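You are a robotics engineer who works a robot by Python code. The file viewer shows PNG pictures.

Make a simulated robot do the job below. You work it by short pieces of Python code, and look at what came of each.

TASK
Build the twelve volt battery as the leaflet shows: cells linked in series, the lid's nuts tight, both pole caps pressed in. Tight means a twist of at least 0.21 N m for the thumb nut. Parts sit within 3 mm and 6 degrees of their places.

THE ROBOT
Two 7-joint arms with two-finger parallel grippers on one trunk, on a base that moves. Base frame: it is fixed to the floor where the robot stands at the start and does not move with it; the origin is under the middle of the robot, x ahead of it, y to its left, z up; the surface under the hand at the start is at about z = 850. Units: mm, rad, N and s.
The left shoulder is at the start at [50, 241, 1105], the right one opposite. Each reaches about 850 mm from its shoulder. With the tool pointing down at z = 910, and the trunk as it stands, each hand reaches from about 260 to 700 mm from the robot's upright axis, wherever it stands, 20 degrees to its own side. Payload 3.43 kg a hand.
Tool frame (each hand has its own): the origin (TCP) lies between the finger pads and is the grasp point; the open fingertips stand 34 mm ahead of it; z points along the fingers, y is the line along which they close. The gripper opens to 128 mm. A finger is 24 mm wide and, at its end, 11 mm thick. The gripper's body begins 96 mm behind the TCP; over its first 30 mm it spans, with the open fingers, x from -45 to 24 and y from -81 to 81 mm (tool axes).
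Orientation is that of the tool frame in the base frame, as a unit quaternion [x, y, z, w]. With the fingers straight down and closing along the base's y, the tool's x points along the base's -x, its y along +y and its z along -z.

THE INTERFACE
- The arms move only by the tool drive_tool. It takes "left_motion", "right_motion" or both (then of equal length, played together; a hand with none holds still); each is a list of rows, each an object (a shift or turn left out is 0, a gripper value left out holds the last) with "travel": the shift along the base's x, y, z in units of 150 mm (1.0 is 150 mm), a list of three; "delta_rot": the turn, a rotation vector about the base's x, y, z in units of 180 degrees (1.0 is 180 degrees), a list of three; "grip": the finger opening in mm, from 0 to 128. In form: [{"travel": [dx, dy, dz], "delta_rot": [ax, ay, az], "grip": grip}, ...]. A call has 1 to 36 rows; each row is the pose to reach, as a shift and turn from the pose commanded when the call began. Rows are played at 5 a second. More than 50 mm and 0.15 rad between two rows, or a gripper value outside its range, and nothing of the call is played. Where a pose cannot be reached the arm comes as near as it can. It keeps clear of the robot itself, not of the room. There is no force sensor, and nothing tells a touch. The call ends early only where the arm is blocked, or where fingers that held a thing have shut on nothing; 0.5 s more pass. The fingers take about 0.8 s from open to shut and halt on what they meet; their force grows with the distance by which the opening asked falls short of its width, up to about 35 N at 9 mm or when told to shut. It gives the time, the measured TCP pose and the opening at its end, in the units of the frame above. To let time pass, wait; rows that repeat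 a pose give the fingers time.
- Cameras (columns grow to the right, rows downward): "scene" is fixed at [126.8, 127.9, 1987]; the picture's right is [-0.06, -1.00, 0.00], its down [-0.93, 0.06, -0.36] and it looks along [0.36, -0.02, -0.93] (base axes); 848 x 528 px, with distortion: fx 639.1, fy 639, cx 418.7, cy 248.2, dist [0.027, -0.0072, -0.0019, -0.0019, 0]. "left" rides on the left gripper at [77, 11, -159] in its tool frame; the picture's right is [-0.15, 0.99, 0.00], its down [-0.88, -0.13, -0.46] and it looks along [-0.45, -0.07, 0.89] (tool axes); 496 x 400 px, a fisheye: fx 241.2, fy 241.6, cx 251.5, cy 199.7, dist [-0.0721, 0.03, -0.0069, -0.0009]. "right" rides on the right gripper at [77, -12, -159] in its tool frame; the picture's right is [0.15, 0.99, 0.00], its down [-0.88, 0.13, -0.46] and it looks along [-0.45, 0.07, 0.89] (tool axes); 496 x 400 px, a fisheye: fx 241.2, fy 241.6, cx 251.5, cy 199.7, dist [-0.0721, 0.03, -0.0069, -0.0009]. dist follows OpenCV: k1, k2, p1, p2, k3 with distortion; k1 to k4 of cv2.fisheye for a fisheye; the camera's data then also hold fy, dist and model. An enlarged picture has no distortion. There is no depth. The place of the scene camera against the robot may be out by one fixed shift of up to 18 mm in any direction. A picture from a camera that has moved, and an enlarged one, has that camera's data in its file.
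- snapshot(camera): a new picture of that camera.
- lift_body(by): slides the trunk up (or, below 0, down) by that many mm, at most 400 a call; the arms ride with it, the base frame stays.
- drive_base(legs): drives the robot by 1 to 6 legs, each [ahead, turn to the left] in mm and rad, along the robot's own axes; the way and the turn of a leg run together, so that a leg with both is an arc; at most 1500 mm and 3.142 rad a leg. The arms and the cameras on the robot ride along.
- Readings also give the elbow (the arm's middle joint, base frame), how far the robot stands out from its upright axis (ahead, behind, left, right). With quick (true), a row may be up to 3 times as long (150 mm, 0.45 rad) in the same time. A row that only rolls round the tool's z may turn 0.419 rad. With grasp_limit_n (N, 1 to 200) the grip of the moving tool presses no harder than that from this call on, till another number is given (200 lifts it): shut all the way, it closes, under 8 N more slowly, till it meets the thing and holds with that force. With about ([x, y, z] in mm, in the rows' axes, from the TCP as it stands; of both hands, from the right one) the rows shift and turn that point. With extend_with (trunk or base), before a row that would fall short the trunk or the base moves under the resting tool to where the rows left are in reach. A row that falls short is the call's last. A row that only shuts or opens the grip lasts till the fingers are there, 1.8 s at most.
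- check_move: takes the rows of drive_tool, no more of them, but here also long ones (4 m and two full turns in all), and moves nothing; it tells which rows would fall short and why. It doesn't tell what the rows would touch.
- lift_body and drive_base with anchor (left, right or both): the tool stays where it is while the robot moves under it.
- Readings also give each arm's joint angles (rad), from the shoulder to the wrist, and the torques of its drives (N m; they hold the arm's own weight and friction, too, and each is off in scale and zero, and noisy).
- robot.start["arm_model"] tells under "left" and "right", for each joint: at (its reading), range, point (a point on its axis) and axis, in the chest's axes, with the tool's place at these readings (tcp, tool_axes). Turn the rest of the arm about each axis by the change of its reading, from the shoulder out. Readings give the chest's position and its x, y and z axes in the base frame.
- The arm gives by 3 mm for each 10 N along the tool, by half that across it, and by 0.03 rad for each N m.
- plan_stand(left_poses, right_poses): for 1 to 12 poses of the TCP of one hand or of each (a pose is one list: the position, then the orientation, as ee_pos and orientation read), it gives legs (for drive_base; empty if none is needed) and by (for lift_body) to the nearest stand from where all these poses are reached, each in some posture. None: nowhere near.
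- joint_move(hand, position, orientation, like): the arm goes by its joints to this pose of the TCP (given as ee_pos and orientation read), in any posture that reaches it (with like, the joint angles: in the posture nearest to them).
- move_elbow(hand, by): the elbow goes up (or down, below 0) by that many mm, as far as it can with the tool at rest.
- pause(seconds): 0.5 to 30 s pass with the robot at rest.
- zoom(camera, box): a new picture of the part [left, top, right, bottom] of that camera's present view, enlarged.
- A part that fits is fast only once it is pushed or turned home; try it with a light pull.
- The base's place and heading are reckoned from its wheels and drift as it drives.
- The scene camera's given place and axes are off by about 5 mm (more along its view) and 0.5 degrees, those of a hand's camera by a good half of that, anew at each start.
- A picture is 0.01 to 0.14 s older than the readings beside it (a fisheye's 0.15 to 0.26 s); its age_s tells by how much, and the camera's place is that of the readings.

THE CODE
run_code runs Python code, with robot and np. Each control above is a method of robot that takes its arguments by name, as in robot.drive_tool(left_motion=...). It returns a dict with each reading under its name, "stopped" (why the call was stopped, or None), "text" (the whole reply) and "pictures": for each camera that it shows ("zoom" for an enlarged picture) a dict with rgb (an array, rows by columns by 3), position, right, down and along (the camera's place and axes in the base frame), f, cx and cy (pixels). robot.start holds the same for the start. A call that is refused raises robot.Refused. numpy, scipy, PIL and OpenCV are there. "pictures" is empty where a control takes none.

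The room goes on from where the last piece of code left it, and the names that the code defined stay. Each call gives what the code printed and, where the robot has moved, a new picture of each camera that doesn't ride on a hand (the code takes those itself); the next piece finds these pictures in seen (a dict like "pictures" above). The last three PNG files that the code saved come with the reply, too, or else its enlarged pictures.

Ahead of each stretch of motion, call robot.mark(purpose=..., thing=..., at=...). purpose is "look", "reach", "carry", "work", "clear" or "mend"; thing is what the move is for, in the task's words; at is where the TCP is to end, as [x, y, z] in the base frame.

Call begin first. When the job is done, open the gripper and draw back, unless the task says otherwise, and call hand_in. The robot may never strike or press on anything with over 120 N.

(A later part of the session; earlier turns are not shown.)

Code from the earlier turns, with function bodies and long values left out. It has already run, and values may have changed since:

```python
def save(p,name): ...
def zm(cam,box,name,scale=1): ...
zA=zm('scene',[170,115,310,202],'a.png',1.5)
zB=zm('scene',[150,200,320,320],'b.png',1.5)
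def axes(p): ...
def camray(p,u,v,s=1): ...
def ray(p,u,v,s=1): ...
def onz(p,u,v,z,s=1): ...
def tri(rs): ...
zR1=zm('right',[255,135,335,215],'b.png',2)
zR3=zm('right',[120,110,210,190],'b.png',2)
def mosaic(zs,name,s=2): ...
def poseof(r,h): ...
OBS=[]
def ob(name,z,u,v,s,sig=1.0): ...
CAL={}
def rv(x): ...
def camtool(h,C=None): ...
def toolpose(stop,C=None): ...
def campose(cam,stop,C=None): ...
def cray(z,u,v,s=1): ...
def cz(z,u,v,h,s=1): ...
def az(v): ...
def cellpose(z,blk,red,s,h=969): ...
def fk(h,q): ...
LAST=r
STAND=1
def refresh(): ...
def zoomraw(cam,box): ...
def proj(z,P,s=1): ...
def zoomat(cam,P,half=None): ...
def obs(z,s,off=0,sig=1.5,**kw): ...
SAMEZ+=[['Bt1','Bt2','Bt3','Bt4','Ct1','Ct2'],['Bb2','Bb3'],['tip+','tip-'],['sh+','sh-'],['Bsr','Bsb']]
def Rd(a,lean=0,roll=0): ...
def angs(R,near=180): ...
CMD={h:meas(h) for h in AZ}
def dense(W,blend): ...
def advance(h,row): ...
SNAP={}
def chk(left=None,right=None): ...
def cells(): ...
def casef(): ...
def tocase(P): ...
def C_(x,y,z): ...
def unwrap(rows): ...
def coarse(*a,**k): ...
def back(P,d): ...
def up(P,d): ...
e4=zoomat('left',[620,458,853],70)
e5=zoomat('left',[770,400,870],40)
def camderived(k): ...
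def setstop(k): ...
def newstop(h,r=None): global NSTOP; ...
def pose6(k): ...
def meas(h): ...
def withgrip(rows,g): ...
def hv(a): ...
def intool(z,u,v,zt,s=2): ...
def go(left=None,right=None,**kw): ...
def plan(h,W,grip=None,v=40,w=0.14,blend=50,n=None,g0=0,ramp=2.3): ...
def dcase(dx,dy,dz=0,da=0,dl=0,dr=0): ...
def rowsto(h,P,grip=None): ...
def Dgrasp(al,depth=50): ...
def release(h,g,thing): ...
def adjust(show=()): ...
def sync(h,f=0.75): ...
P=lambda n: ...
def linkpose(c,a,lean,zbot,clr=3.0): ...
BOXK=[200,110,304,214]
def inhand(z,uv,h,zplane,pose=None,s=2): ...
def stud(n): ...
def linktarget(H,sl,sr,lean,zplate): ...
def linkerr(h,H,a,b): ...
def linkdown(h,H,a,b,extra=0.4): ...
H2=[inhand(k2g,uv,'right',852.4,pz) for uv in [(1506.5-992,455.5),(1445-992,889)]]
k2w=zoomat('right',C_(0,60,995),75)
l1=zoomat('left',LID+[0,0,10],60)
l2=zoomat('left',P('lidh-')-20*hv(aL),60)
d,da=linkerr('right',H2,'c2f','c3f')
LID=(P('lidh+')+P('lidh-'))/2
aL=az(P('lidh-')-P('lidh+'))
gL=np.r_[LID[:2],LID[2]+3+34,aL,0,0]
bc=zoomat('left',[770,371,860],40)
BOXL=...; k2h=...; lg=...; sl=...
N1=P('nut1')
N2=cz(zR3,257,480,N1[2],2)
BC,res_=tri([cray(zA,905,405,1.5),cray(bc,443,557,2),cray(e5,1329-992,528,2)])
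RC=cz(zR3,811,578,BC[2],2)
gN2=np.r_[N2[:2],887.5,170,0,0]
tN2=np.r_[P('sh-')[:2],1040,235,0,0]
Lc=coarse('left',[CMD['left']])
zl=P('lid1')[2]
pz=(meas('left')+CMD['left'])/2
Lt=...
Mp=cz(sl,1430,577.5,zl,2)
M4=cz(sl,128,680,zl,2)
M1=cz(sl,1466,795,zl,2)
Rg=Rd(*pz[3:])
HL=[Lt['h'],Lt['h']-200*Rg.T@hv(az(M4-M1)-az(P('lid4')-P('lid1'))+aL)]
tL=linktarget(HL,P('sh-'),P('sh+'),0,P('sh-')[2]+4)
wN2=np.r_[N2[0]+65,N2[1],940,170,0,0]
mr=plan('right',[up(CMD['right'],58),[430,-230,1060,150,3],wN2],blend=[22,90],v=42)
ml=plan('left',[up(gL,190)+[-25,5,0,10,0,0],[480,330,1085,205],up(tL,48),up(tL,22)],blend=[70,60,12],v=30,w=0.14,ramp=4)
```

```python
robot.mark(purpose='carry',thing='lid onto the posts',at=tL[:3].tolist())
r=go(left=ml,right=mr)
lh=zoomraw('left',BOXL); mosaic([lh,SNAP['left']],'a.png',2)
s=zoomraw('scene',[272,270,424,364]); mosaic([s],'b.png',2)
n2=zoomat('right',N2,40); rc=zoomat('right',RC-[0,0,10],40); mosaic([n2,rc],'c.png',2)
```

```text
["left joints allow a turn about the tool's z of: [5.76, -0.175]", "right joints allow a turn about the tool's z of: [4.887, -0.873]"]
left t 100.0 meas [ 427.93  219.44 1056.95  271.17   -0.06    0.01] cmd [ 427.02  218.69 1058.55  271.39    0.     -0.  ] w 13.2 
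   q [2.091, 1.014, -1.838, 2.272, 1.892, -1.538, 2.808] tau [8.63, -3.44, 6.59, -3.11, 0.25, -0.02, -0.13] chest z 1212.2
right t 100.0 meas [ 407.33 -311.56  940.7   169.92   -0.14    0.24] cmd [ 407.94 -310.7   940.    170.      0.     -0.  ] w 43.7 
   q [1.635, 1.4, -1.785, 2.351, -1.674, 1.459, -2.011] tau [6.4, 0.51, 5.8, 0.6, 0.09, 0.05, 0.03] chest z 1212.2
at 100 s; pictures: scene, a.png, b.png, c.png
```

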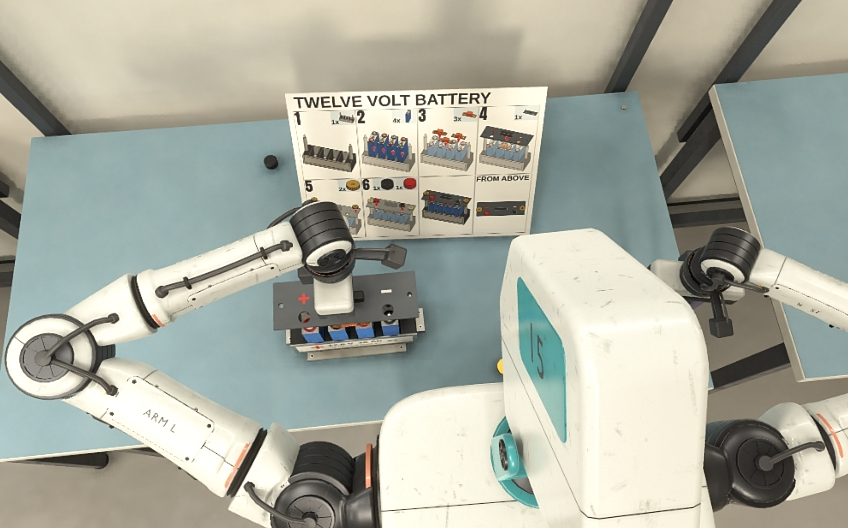

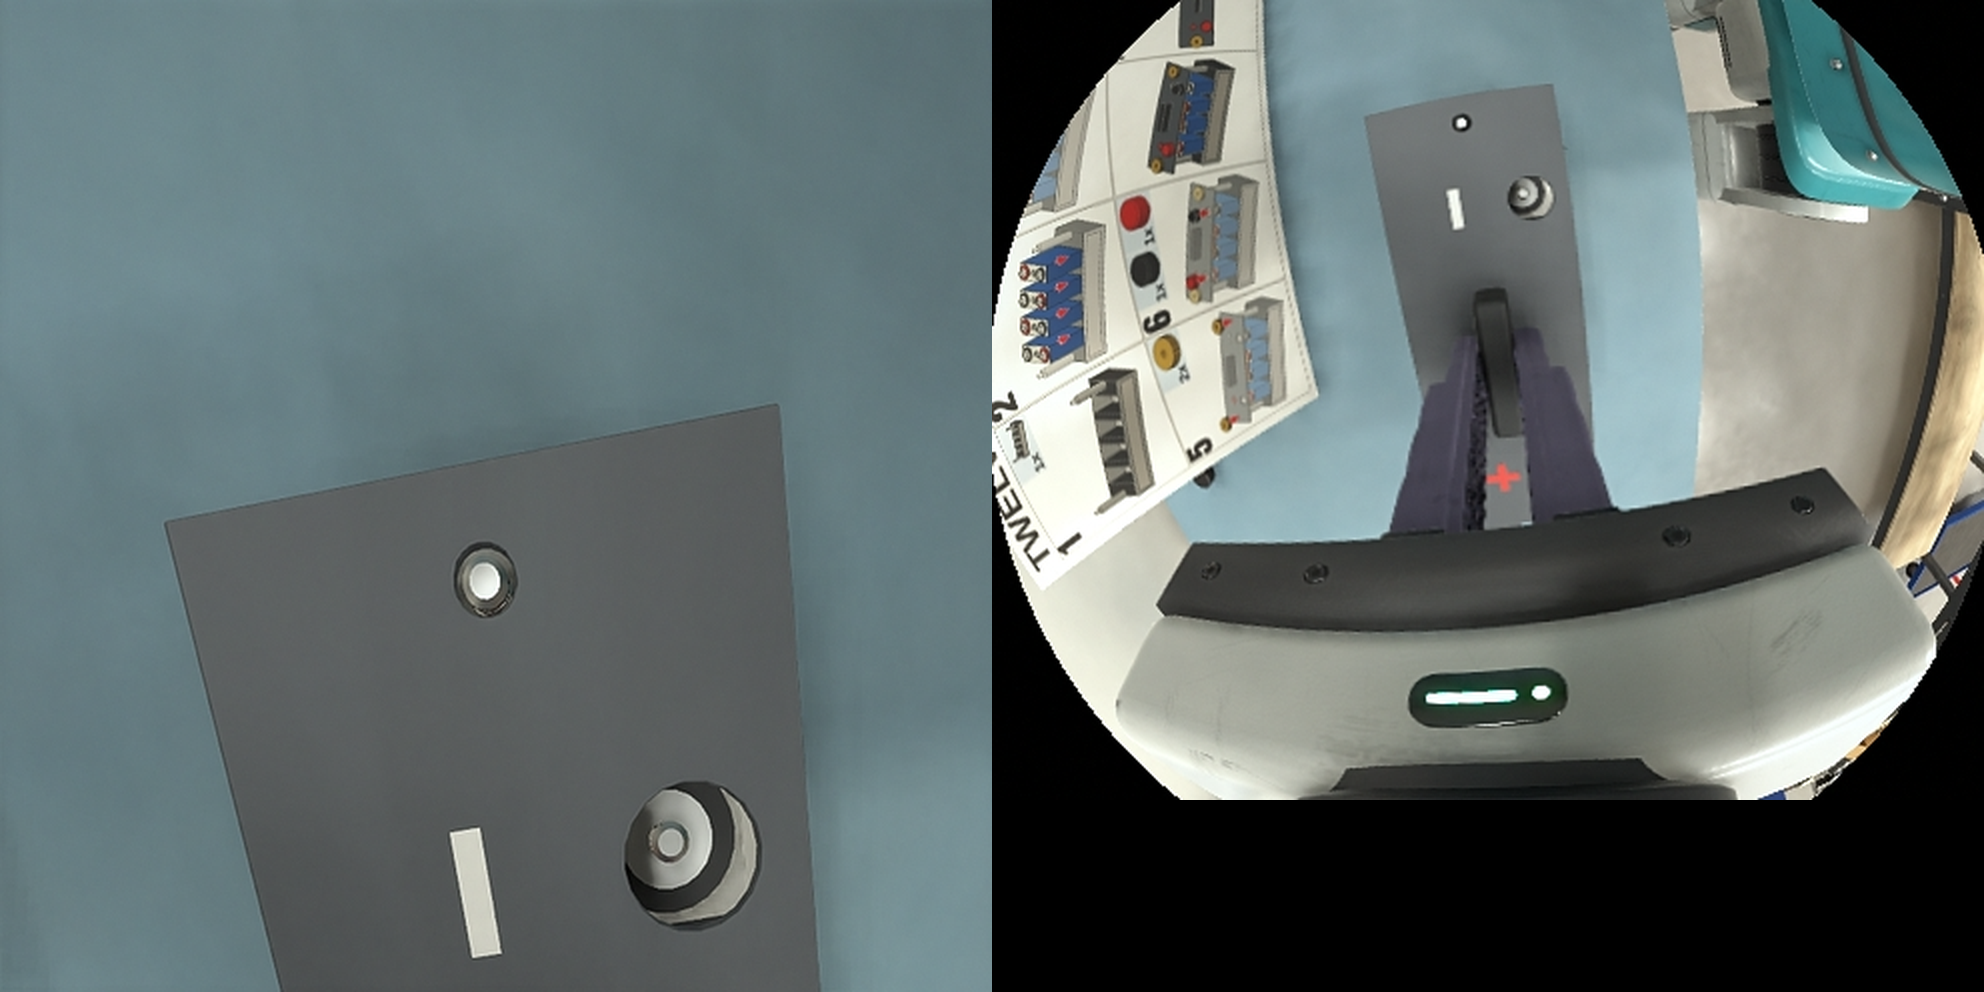

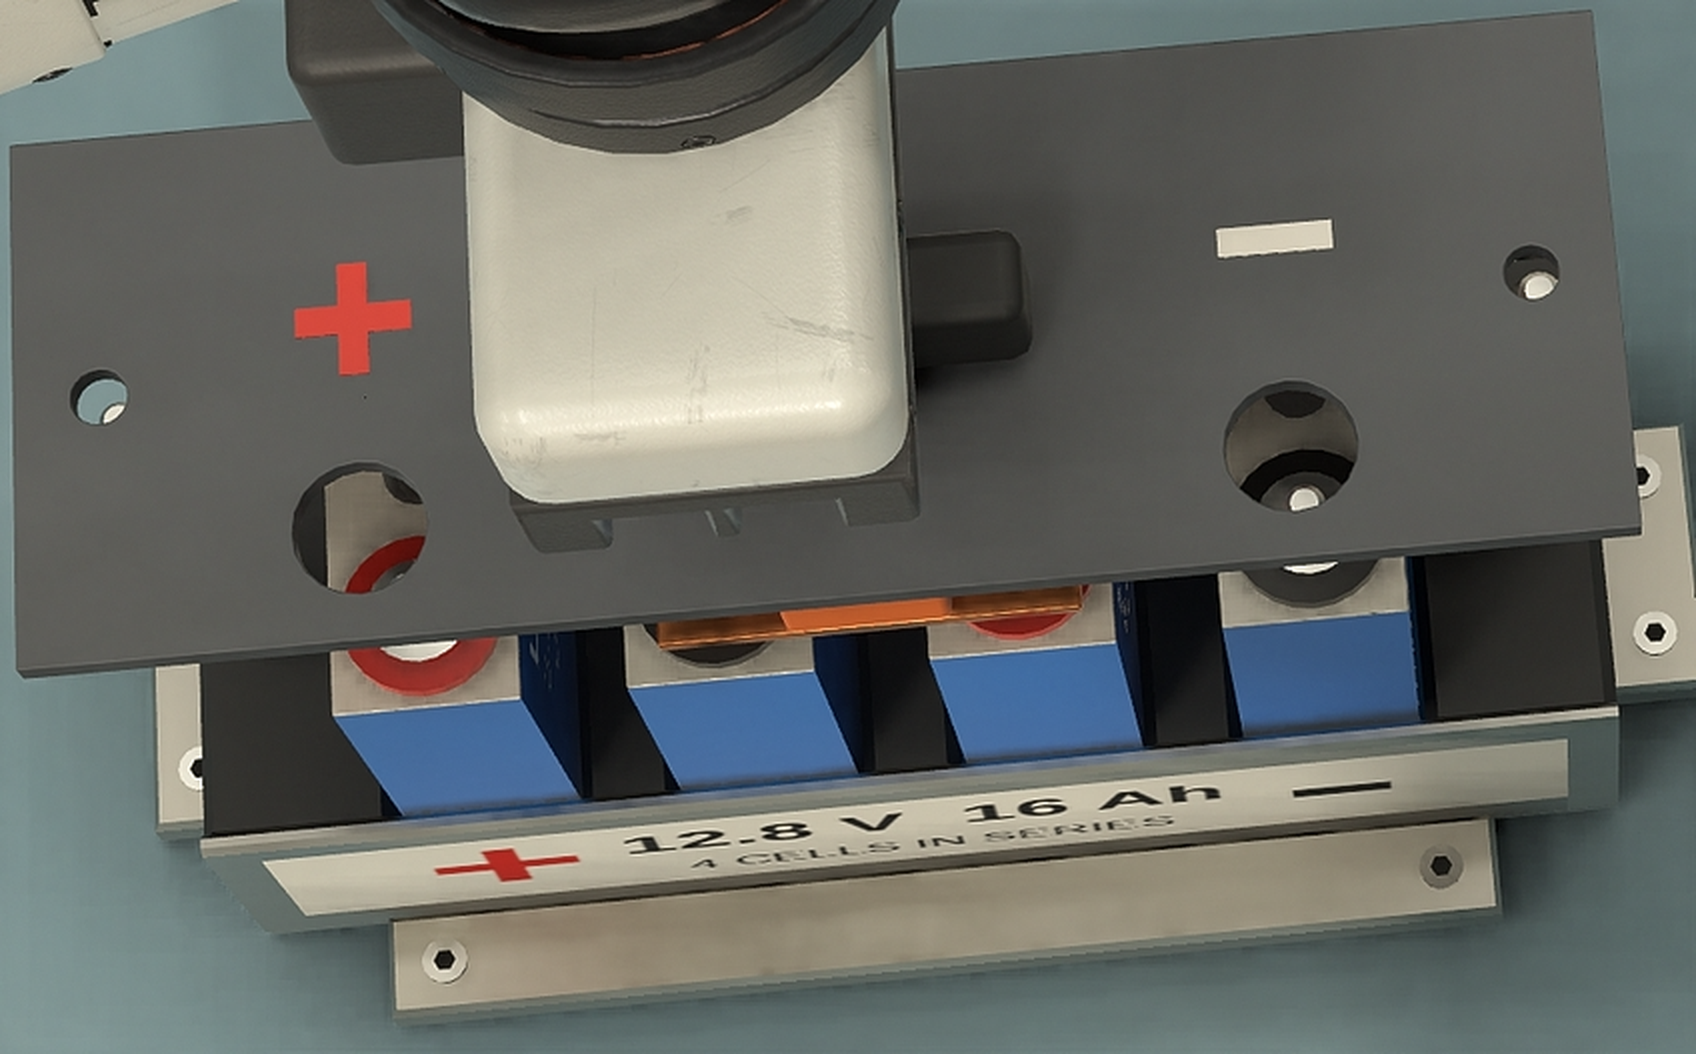

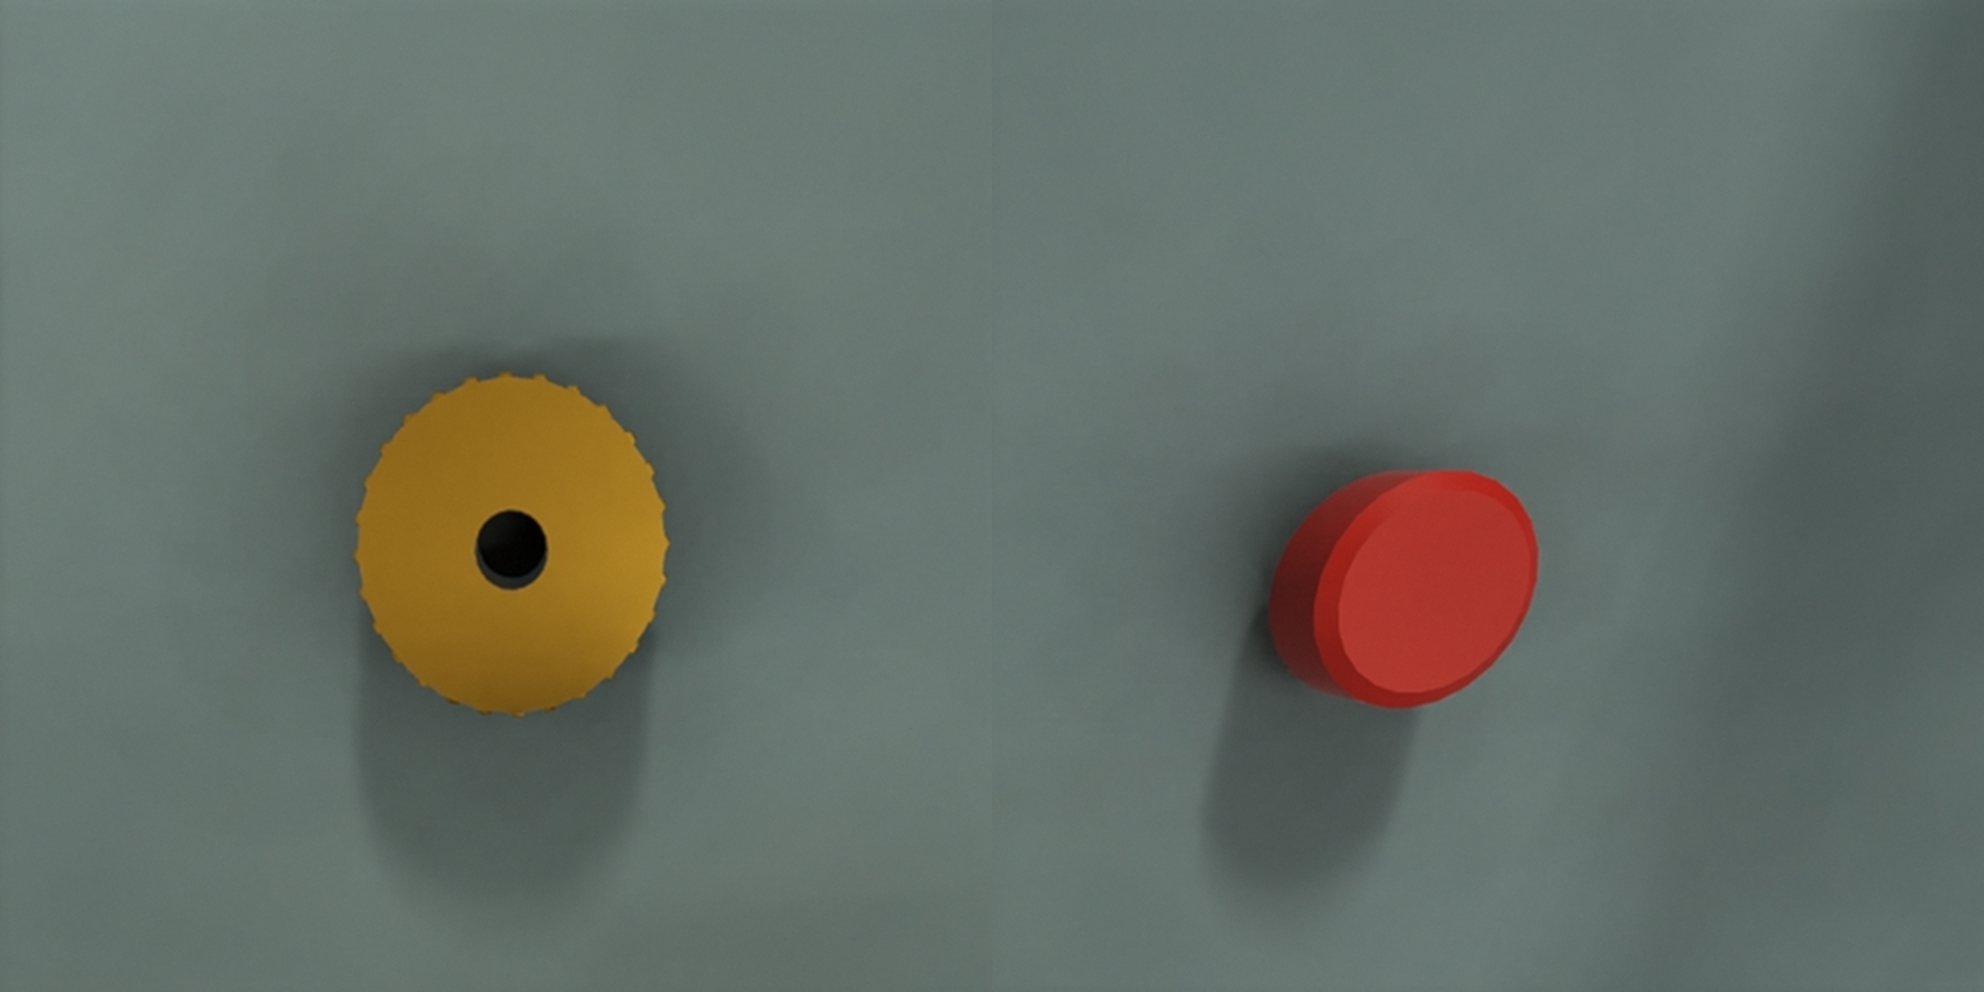

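```python
obs(lh,2,0,1.5,tip_m=(484.5,580),c4f=(668.5,842.5),Nh=(485.5,579.5),N4=(165,523),N3=(779,404),NH=(692.5,856))
obs(s,2,Nh=(1531.5,273),N4=(1591,10),N3=(1641,527),NH=(1291.5,446.5))
obs(n2,2,0,2,nut2=(511.5,549.5)); obs(zR3,2,nut2=(257,480),rcap=(811,578)); obs(rc,2,992,2,rcap=(1435,592))
obs(zA,1.5,bcap=(905,405)); obs(bc,2,0,3,bcap=(443,557)); obs(e5,2,992,3,bcap=(1329,528)); SAMEZ+=[['nut1','nut2'],['rcap','bcap']]
adjust(['Nh','N4','N3','NH','tip-','tip+','nut1','nut2','rcap','bcap'])
d,da=linkerr('left',HL,'tip-','tip+')
zh=np.mean([P(n)[2] for n in ('Nh','N4','N3','NH')])
print(zh,[tocase(cz(s,*q,zh,2)) for q in [(99,397.5),(1531.5,273),(10,146),(16,670),(1591,10),(1641,527),(360,527.5),(1291.5,446.5)]])
```

```text
cost 136.34438972015727 975 485
camscene [13.39  3.03 -5.65 -2.26  8.14  4.26] +- [0.88 0.91 0.89 0.84 0.77 0.55]
camleft [-0.56 -2.07  2.48  2.14 -0.95  7.44] +- [0.33 0.29 0.6  1.05 0.85 0.78]
camright [-0.51  0.55  3.45 -2.04  0.08 -0.48] +- [0.31 0.29 0.59 1.   0.94 0.83]
stopleft69 [-0.7   0.02  1.1  -0.21  0.37 -0.12] +- [0.39 0.37 0.73 1.48 1.5  1.44]
stopright70 [ 0.34 -0.5  -0.09 -0.21 -0.14  0.07] +- [0.43 0.48 0.64 1.49 1.49 1.43]
PN3 [ 391.73  106.47 1022.32] +- [0.29 0.29 1.01]
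PN4 [ 466.99  108.19 1022.95] +- [0.61 0.33 1.88]
PNH [ 406.59  153.83 1022.27] +- [0.3  0.28 1.18]
PNh [ 429.08  119.1  1022.81] +- [0.35 0.28 1.33]
Pbcap [766.71 370.12 871.84] +- [0.53 0.41 0.81]
Pnut1 [334.1  -41.5  865.28] +- [0.3  0.3  0.71]
Pnut2 [ 342.83 -310.39  865.3 ] +- [0.43 0.48 0.73]
Prcap [ 344.88 -194.76  871.85] +- [0.42 0.41 0.82]
Ptip+ [ 424.75  317.8  1012.02] +- [0.24 0.25 0.56]
Ptip- [ 429.65  117.87 1012.08] +- [0.22 0.23 0.56]
big cF+ scene None [ 0.07 -3.12]
big cF+ left left3 [-1.03 -2.55]
big tip- right right28 [-2.83  0.43]
big sh- right right28 [-2.81  1.26]
holes [array([ 429.44,  118.65, 1020.26]), array([ 425.28,  318.61, 1020.54])] shift [-0.16 -0.8  -8.35] turn 0.21654655727745364
1022.588946661398 [array([   0.3 ,  100.62, 1022.59]), array([  -0.5 ,  -98.81, 1022.59]), array([  38.15,  112.33, 1022.59]), array([ -37.31,  112.66, 1022.59]), array([  37.38, -110.73, 1022.59]), array([ -38.28, -110.53, 1022.59]), array([ -21.68,   65.22, 1022.59]), array([ -22.3 ,  -63.45, 1022.59])]
at 100 s; pictures: none, as the robot has not moved
```

```python
t=CMD['left']+dcase(0.0,-1.0,0,0.22)
r=go(left=rowsto('left',[up(t,-x) for x in (1,2.5,5,8,12,16,19.5,21.5,22.3)]))
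lh=zoomraw('left',BOXL); mosaic([lh],'a.png',2)
s=zoomraw('scene',[272,270,424,364]); mosaic([s],'b.png',2)
```

```text
["left joints allow a turn about the tool's z of: [5.76, -0.175]"]
left t 102.0 meas [ 425.87  217.59 1036.71  271.71    0.09    0.02] cmd [ 427.05  217.7  1036.25  271.61    0.     -0.  ] w 13.2 
   q [2.046, 1.016, -1.862, 2.293, 1.831, -1.496, 2.831] tau [7.35, -3.41, 5.56, -2.65, 0.12, -0.01, -0.02] chest z 1212.2
at 102 s; pictures: scene, a.png, b.png
```

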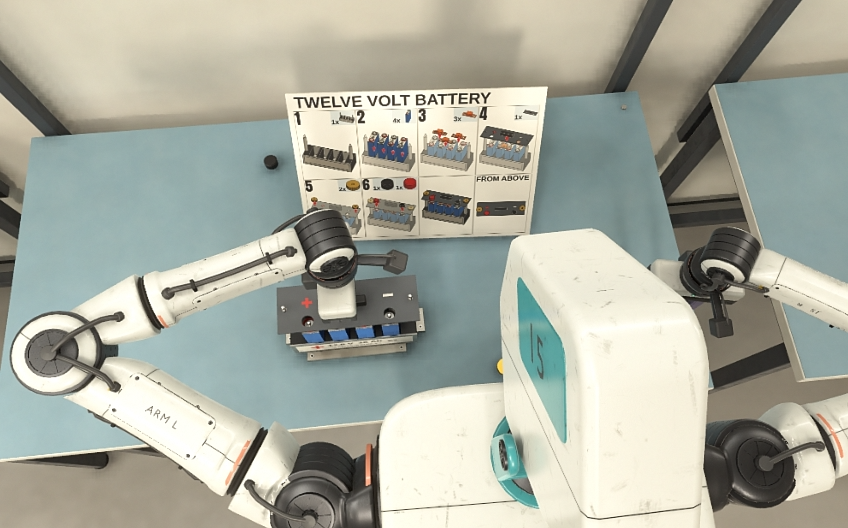

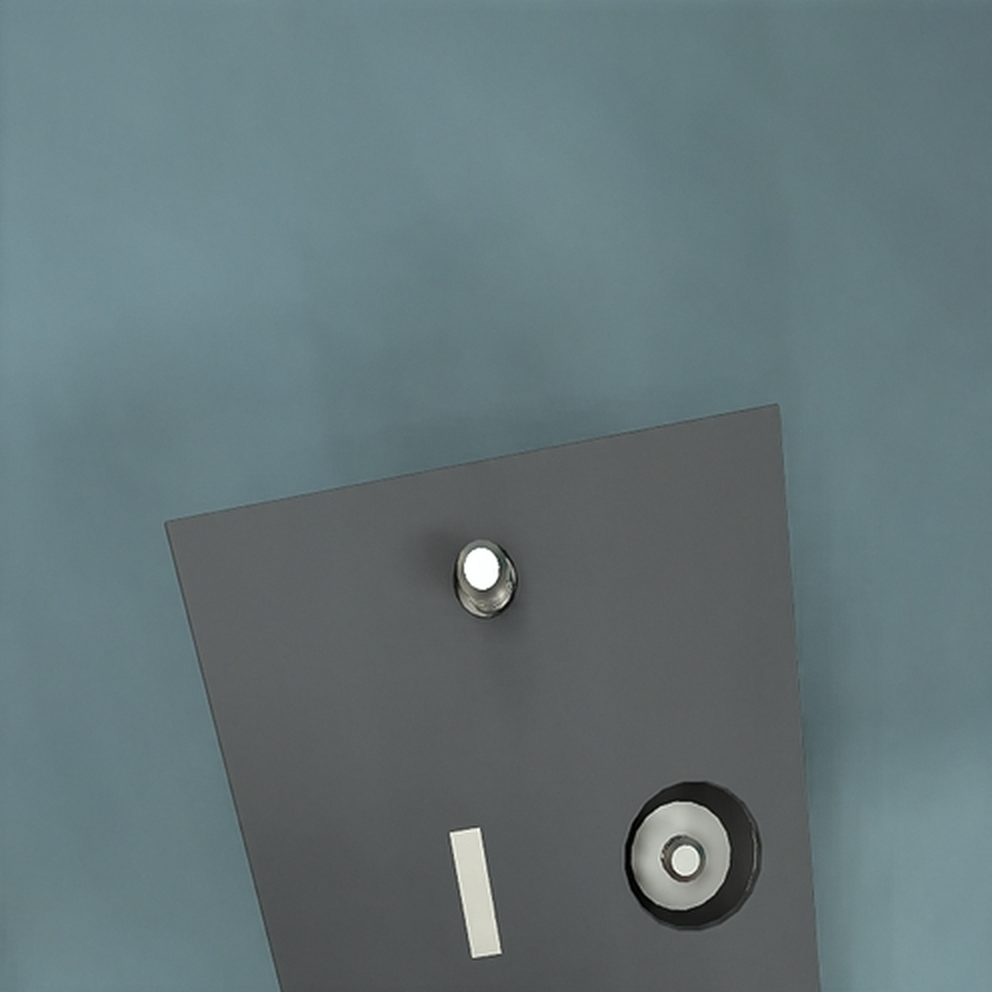

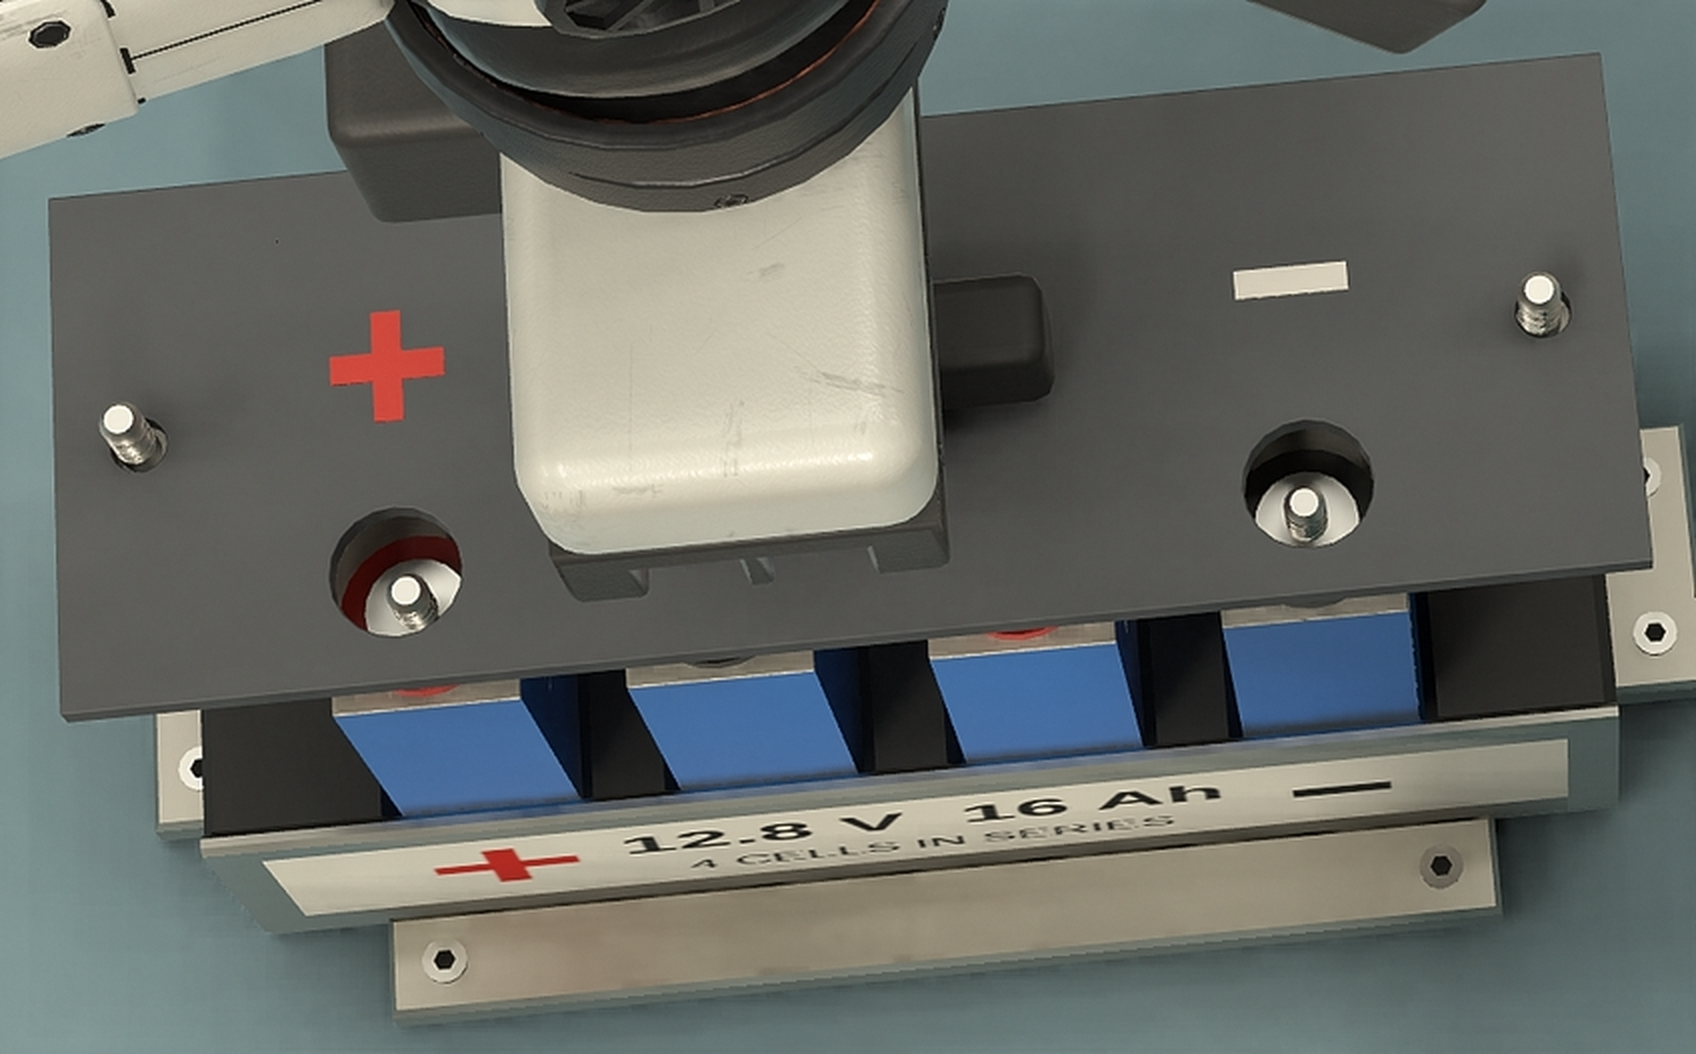

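```python
N1=P('nut1'); N2=P('nut2')
release('left',46,'lid')
wN1=np.r_[N1[0]+65,N1[1],940,222,0,0]
ml=plan('left',[up(CMD['left'],42),[405,20,1072,238],wN1],blend=[18,55],v=40)
chk(left=ml)
for x in ml: print(np.round(np.r_[CMD['left'][:3]+150*np.array(x['travel']),CMD['left'][3]+180*x['delta_rot'][2]]),end=' ')
robot.mark(purpose='reach',thing='thumb nuts',at=[N1[0],N1[1],887])
r=go(left=ml)
def drive(d):
    global LAST,STAND
    b0=np.array(LAST['chest position']); r=robot.drive_base(legs=[[d,0]]); LAST=r; STAND+=1; print(r['stopped'],r['chest position'],r['chest axes'],r['robot x, y, heading'])
    for h in ('left','right'):
        CMD[h][0]+=r['chest position'][0]-b0[0]; SNAP[h]=newstop(h,r); print(h,meas(h),CMD[h],r[h+'_joint angles'])
    return r
if not r['stopped']:
    r=drive(-65)
    n1=zoomat('left',N1,40); n2=zoomat('right',N2,40); mosaic([n1,n2],'a.png',2)
    s=zoomraw('scene',[272,270,424,364]); mosaic([s],'b.png',2)
    x1=zoomat('left',P('rcap'),40); x2=zoomat('right',P('rcap'),40); mosaic([x1,x2],'c.png',2)
```

```text
["left joints allow a turn about the tool's z of: [5.76, -0.175]"]
left t 102.8 meas [ 426.28  217.67 1035.81  271.71    0.11   -0.01] cmd [ 427.05  217.7  1036.25  271.61    0.     -0.  ] w 46.2 
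   q [2.042, 1.018, -1.864, 2.293, 1.827, -1.496, 2.831] tau [8.4, -3.34, 6.44, -2.27, 0.21, -0.01, -0.06] chest z 1212.1
11 every row is in reach
[ 427.  218. 1053.  272.] [ 425.  203. 1078.  269.] [ 421.  165. 1077.  263.] [ 417.  126. 1075.  256.] [ 413.   88. 1074.  250.] [ 408.   50. 1070.  243.] [ 405.   17. 1052.  237.] [ 403.   -4. 1020.  232.] [401. -20. 985. 227.] [400. -34. 955. 224.] [399. -41. 940. 222.] ["left joints allow a turn about the tool's z of: [5.411, -0.698]"]
left t 105.6 meas [399.78 -40.53 940.18 221.98  -0.33   0.04] cmd [399.1 -41.5 940.  222.    0.   -0. ] w 46.2 
   q [1.798, 0.051, -1.874, 1.932, 1.686, -1.225, 2.562] tau [11.29, 0.98, 6.96, -1.25, 0.13, 0.05, -0.03] chest z 1211.7
None [29.5, -1.0, 1212.0] [[1.0, -0.0011, 0.0004], [0.0011, 1.0, 0.0], [-0.0004, 0.0, 1.0]] [29.9, 0.4, -0.002]
left [332.68 -41.84 939.79 222.    -0.32   0.1 ] [331.4 -41.5 940.  222.    0.   -0. ] [1.799, 0.051, -1.874, 1.934, 1.686, -1.223, 2.564]
right [ 339.32 -313.08  940.89  169.95   -0.16    0.25] [ 340.24 -310.7   940.    170.      0.     -0.  ] [1.637, 1.401, -1.784, 2.351, -1.672, 1.459, -2.011]
at 107 s; pictures: scene, a.png, b.png, c.png
```

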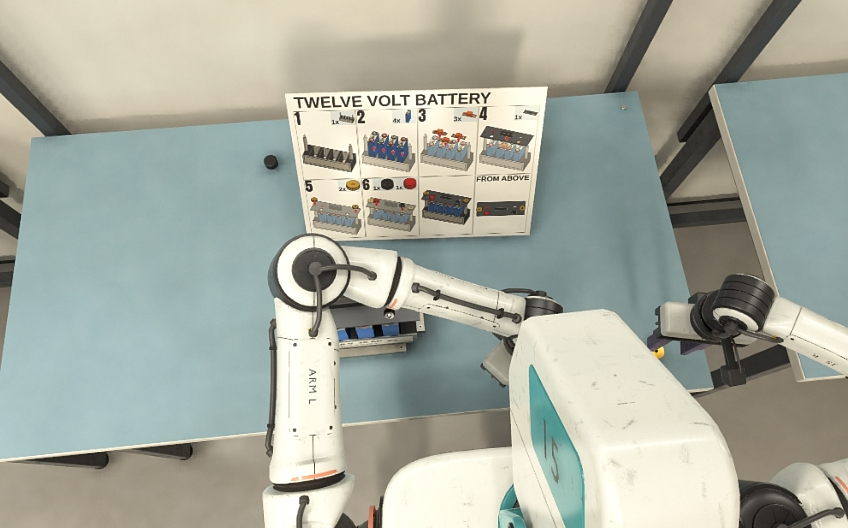

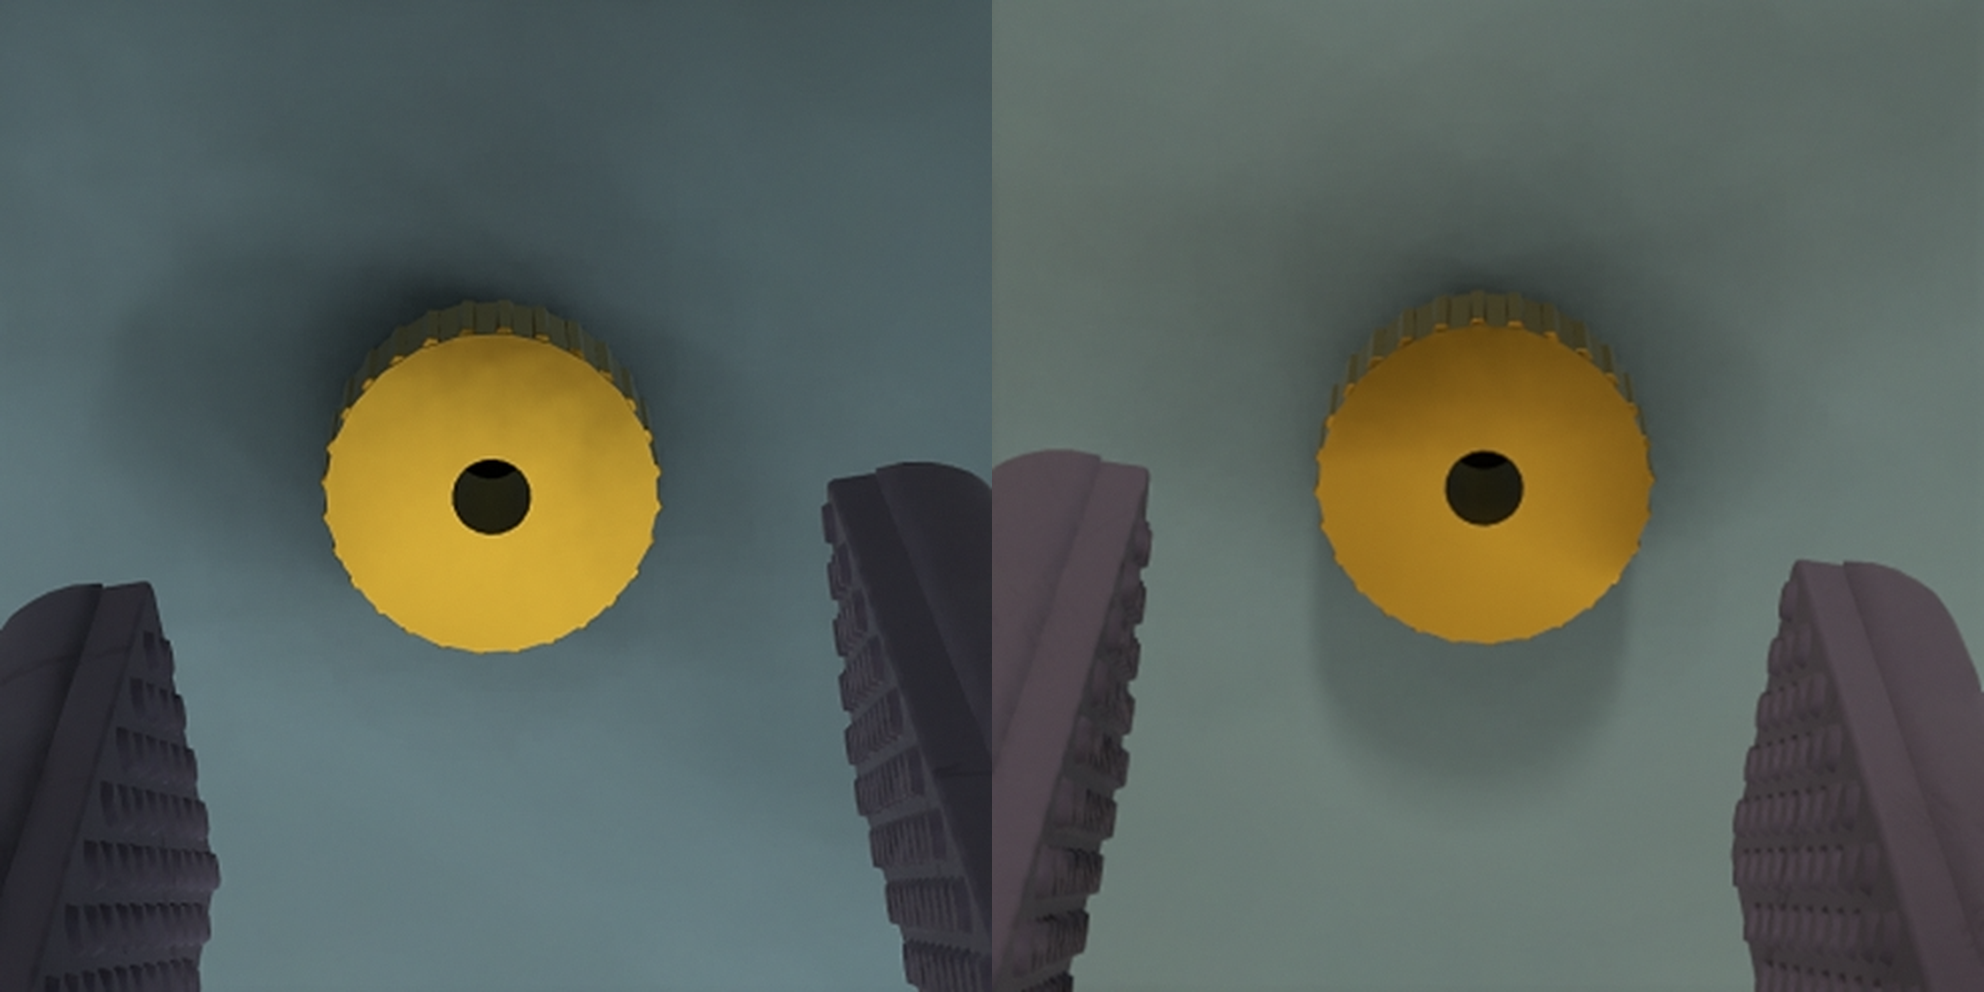

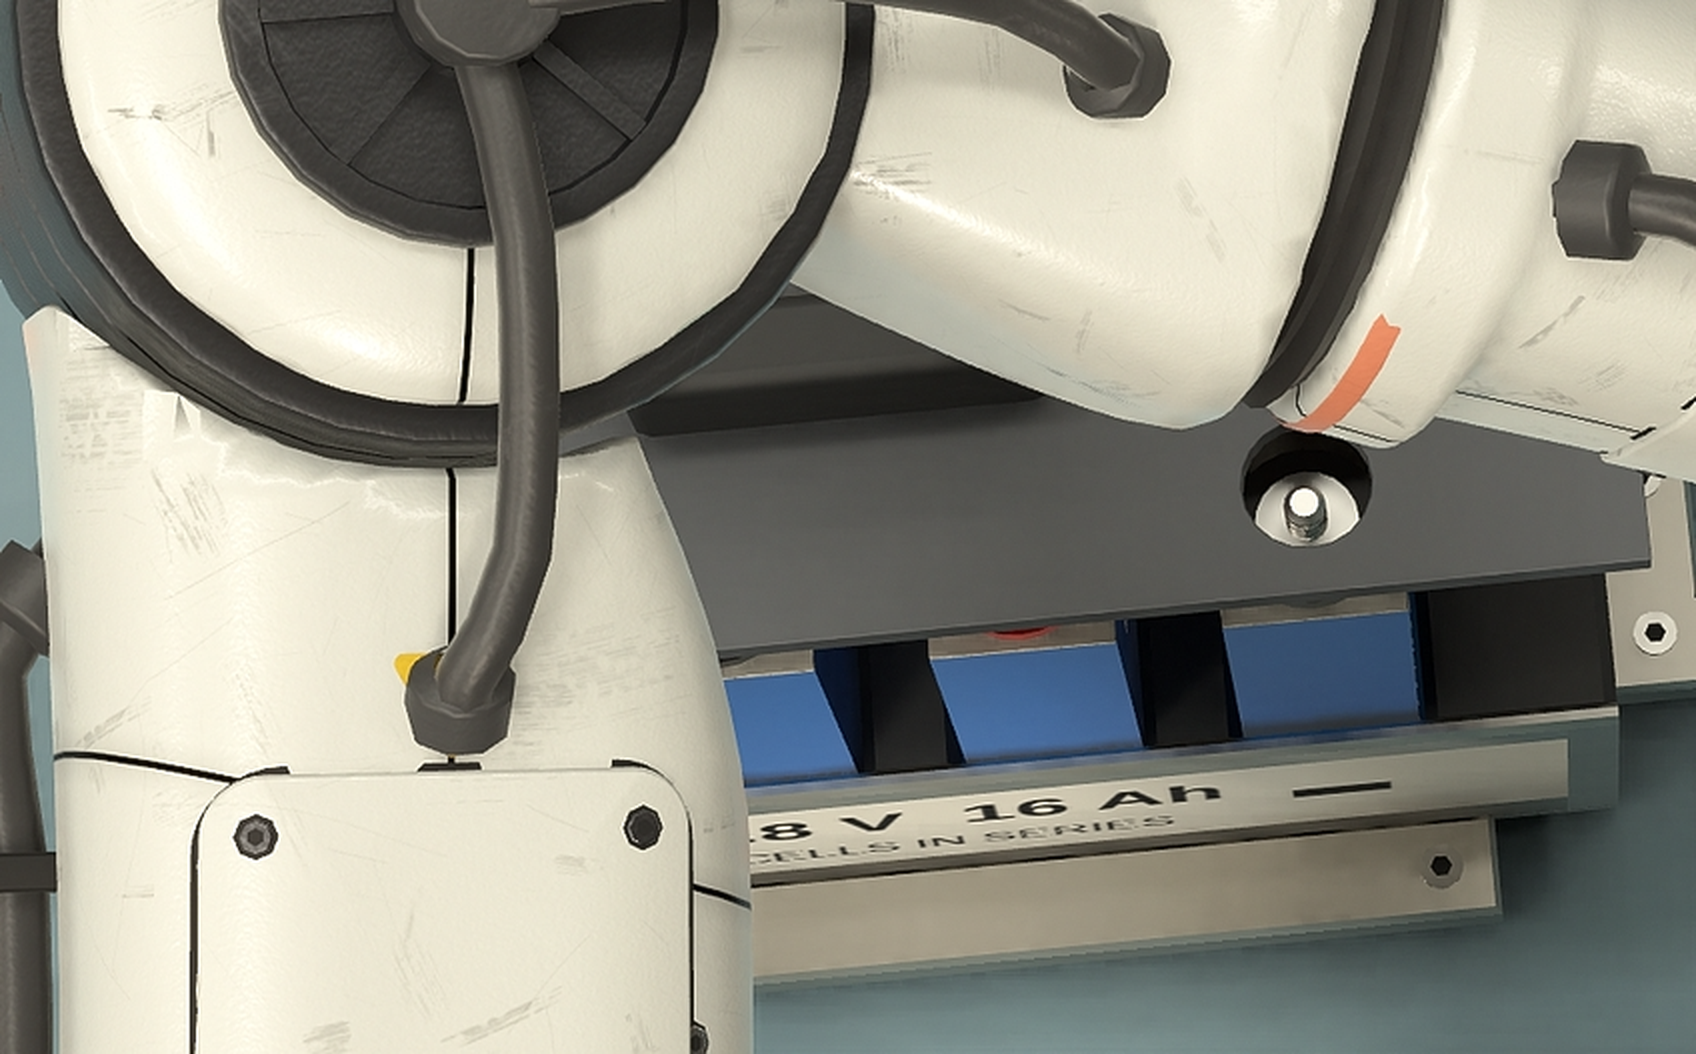

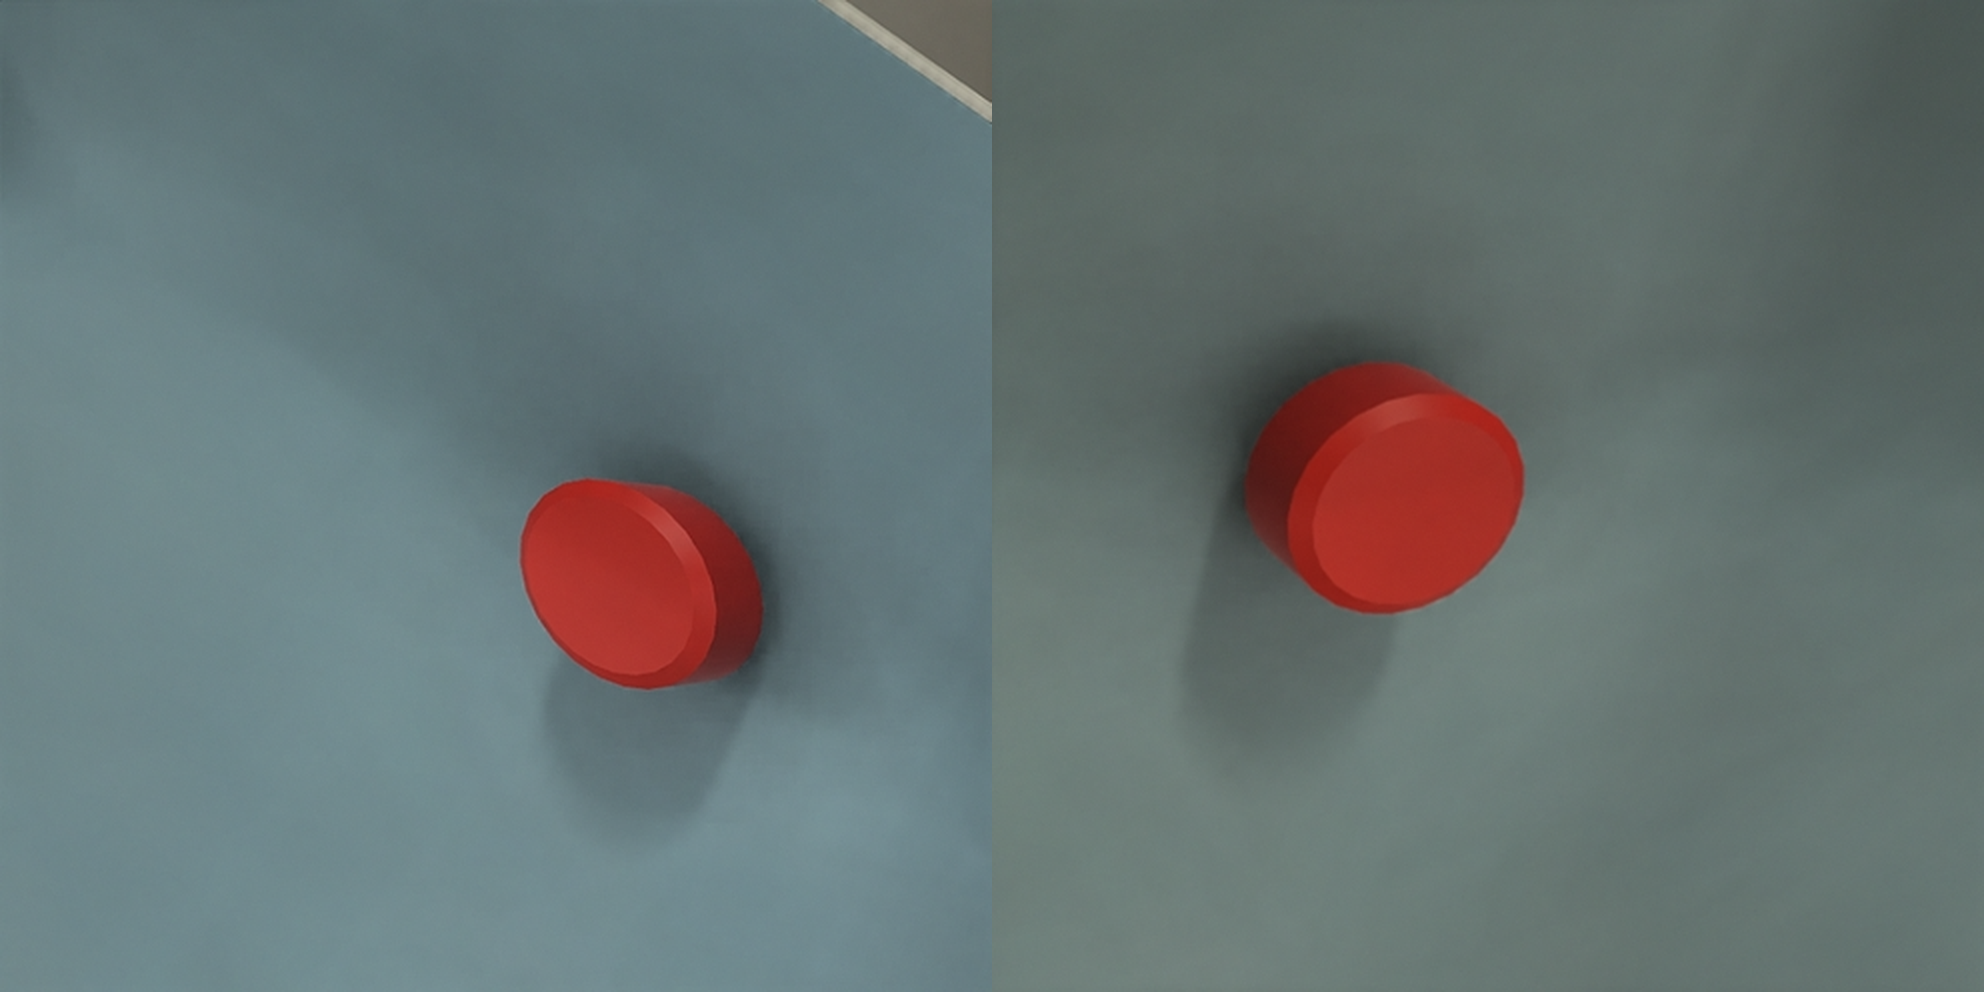

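```python
obs(n1,2,0,2,nut1=(491.5,497)); obs(n2,2,992,2,nut2=(1484.5,488)); obs(x1,2,0,3,rcap=(608,580)); obs(x2,2,992,3,rcap=(1416,511))
adjust(['nut1','nut2']); print(CAL['stand2'])
sync('left',0.9); sync('right',0.9)
N1=P('nut1'); N2=P('nut2')
gN1=np.r_[N1[:2],888,222,0,0]; gN2=np.r_[N2[:2],888,174,0,0]
ml=withgrip(plan('left',[gN1],v=14),0); mr=withgrip(plan('right',[gN2],v=14,n=len(ml)-1),0)
r=go(left=ml,right=mr)
BOXN=[210,130,292,212]
n1g=zoomraw('left',BOXN); n2g=zoomraw('right',BOXN); mosaic([n1g,n2g],'a.png',2)
```

```text
cost 138.72000202551465 1001 503
camscene [13.42  3.06 -5.77 -2.24  8.18  4.31] +- [0.88 0.91 0.88 0.84 0.77 0.54]
camleft [-0.6  -2.03  2.54  2.12 -0.96  7.42] +- [0.33 0.29 0.59 1.05 0.85 0.77]
camright [-0.54  0.57  3.51 -2.09  0.04 -0.37] +- [0.3  0.29 0.59 0.99 0.93 0.83]
stopleft77 [-0.41  0.48 -0.16  0.14  0.14  0.26] +- [0.61 0.58 0.61 1.48 1.5  1.45]
stopright78 [ 0.42 -0.48 -0.11 -0.03 -0.1  -0.75] +- [0.61 0.58 0.62 1.48 1.5  1.51]
Pnut1 [334.15 -41.47 865.4 ] +- [0.3 0.3 0.7]
Pnut2 [ 342.79 -310.27  865.43] +- [0.43 0.46 0.72]
big cF+ scene None [ 0.07 -3.13]
big cF+ left left3 [-1.04 -2.54]
big tip- right right28 [-2.84  0.43]
big sh- right right28 [-2.82  1.25]
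[ 1.28 -0.15 -0.57  0.13  0.2   3.22]
sync left [ 2.25  1.07 -1.02  0.2  -0.31  0.08]
sync right [ 1.75 -1.9   0.1   0.09 -0.15  0.25]
["left joints allow a turn about the tool's z of: [5.585, -0.349]", "right joints allow a turn about the tool's z of: [5.061, -0.873]"]
left t 109.4 meas [333.27 -40.39 887.76 222.23   0.11  -0.26] cmd [334.15 -41.47 888.   222.     0.    -0.  ] w 25.8 
   q [1.7, 0.019, -1.963, 1.888, 1.58, -1.162, 2.576] tau [11.2, 0.38, 6.69, -0.83, 0.23, -0.03, -0.07] chest z 1212.0
right t 109.4 meas [ 344.04 -309.31  887.52  174.1     0.09   -0.01] cmd [ 342.79 -310.27  888.    174.      0.     -0.  ] w 26.9 
   q [1.51, 1.358, -1.852, 2.3, -1.812, 1.33, -2.061] tau [7.01, 1.11, 5.58, 1.48, 0.14, -0.04, 0.04] chest z 1212.0
at 109 s; pictures: scene, a.png
```

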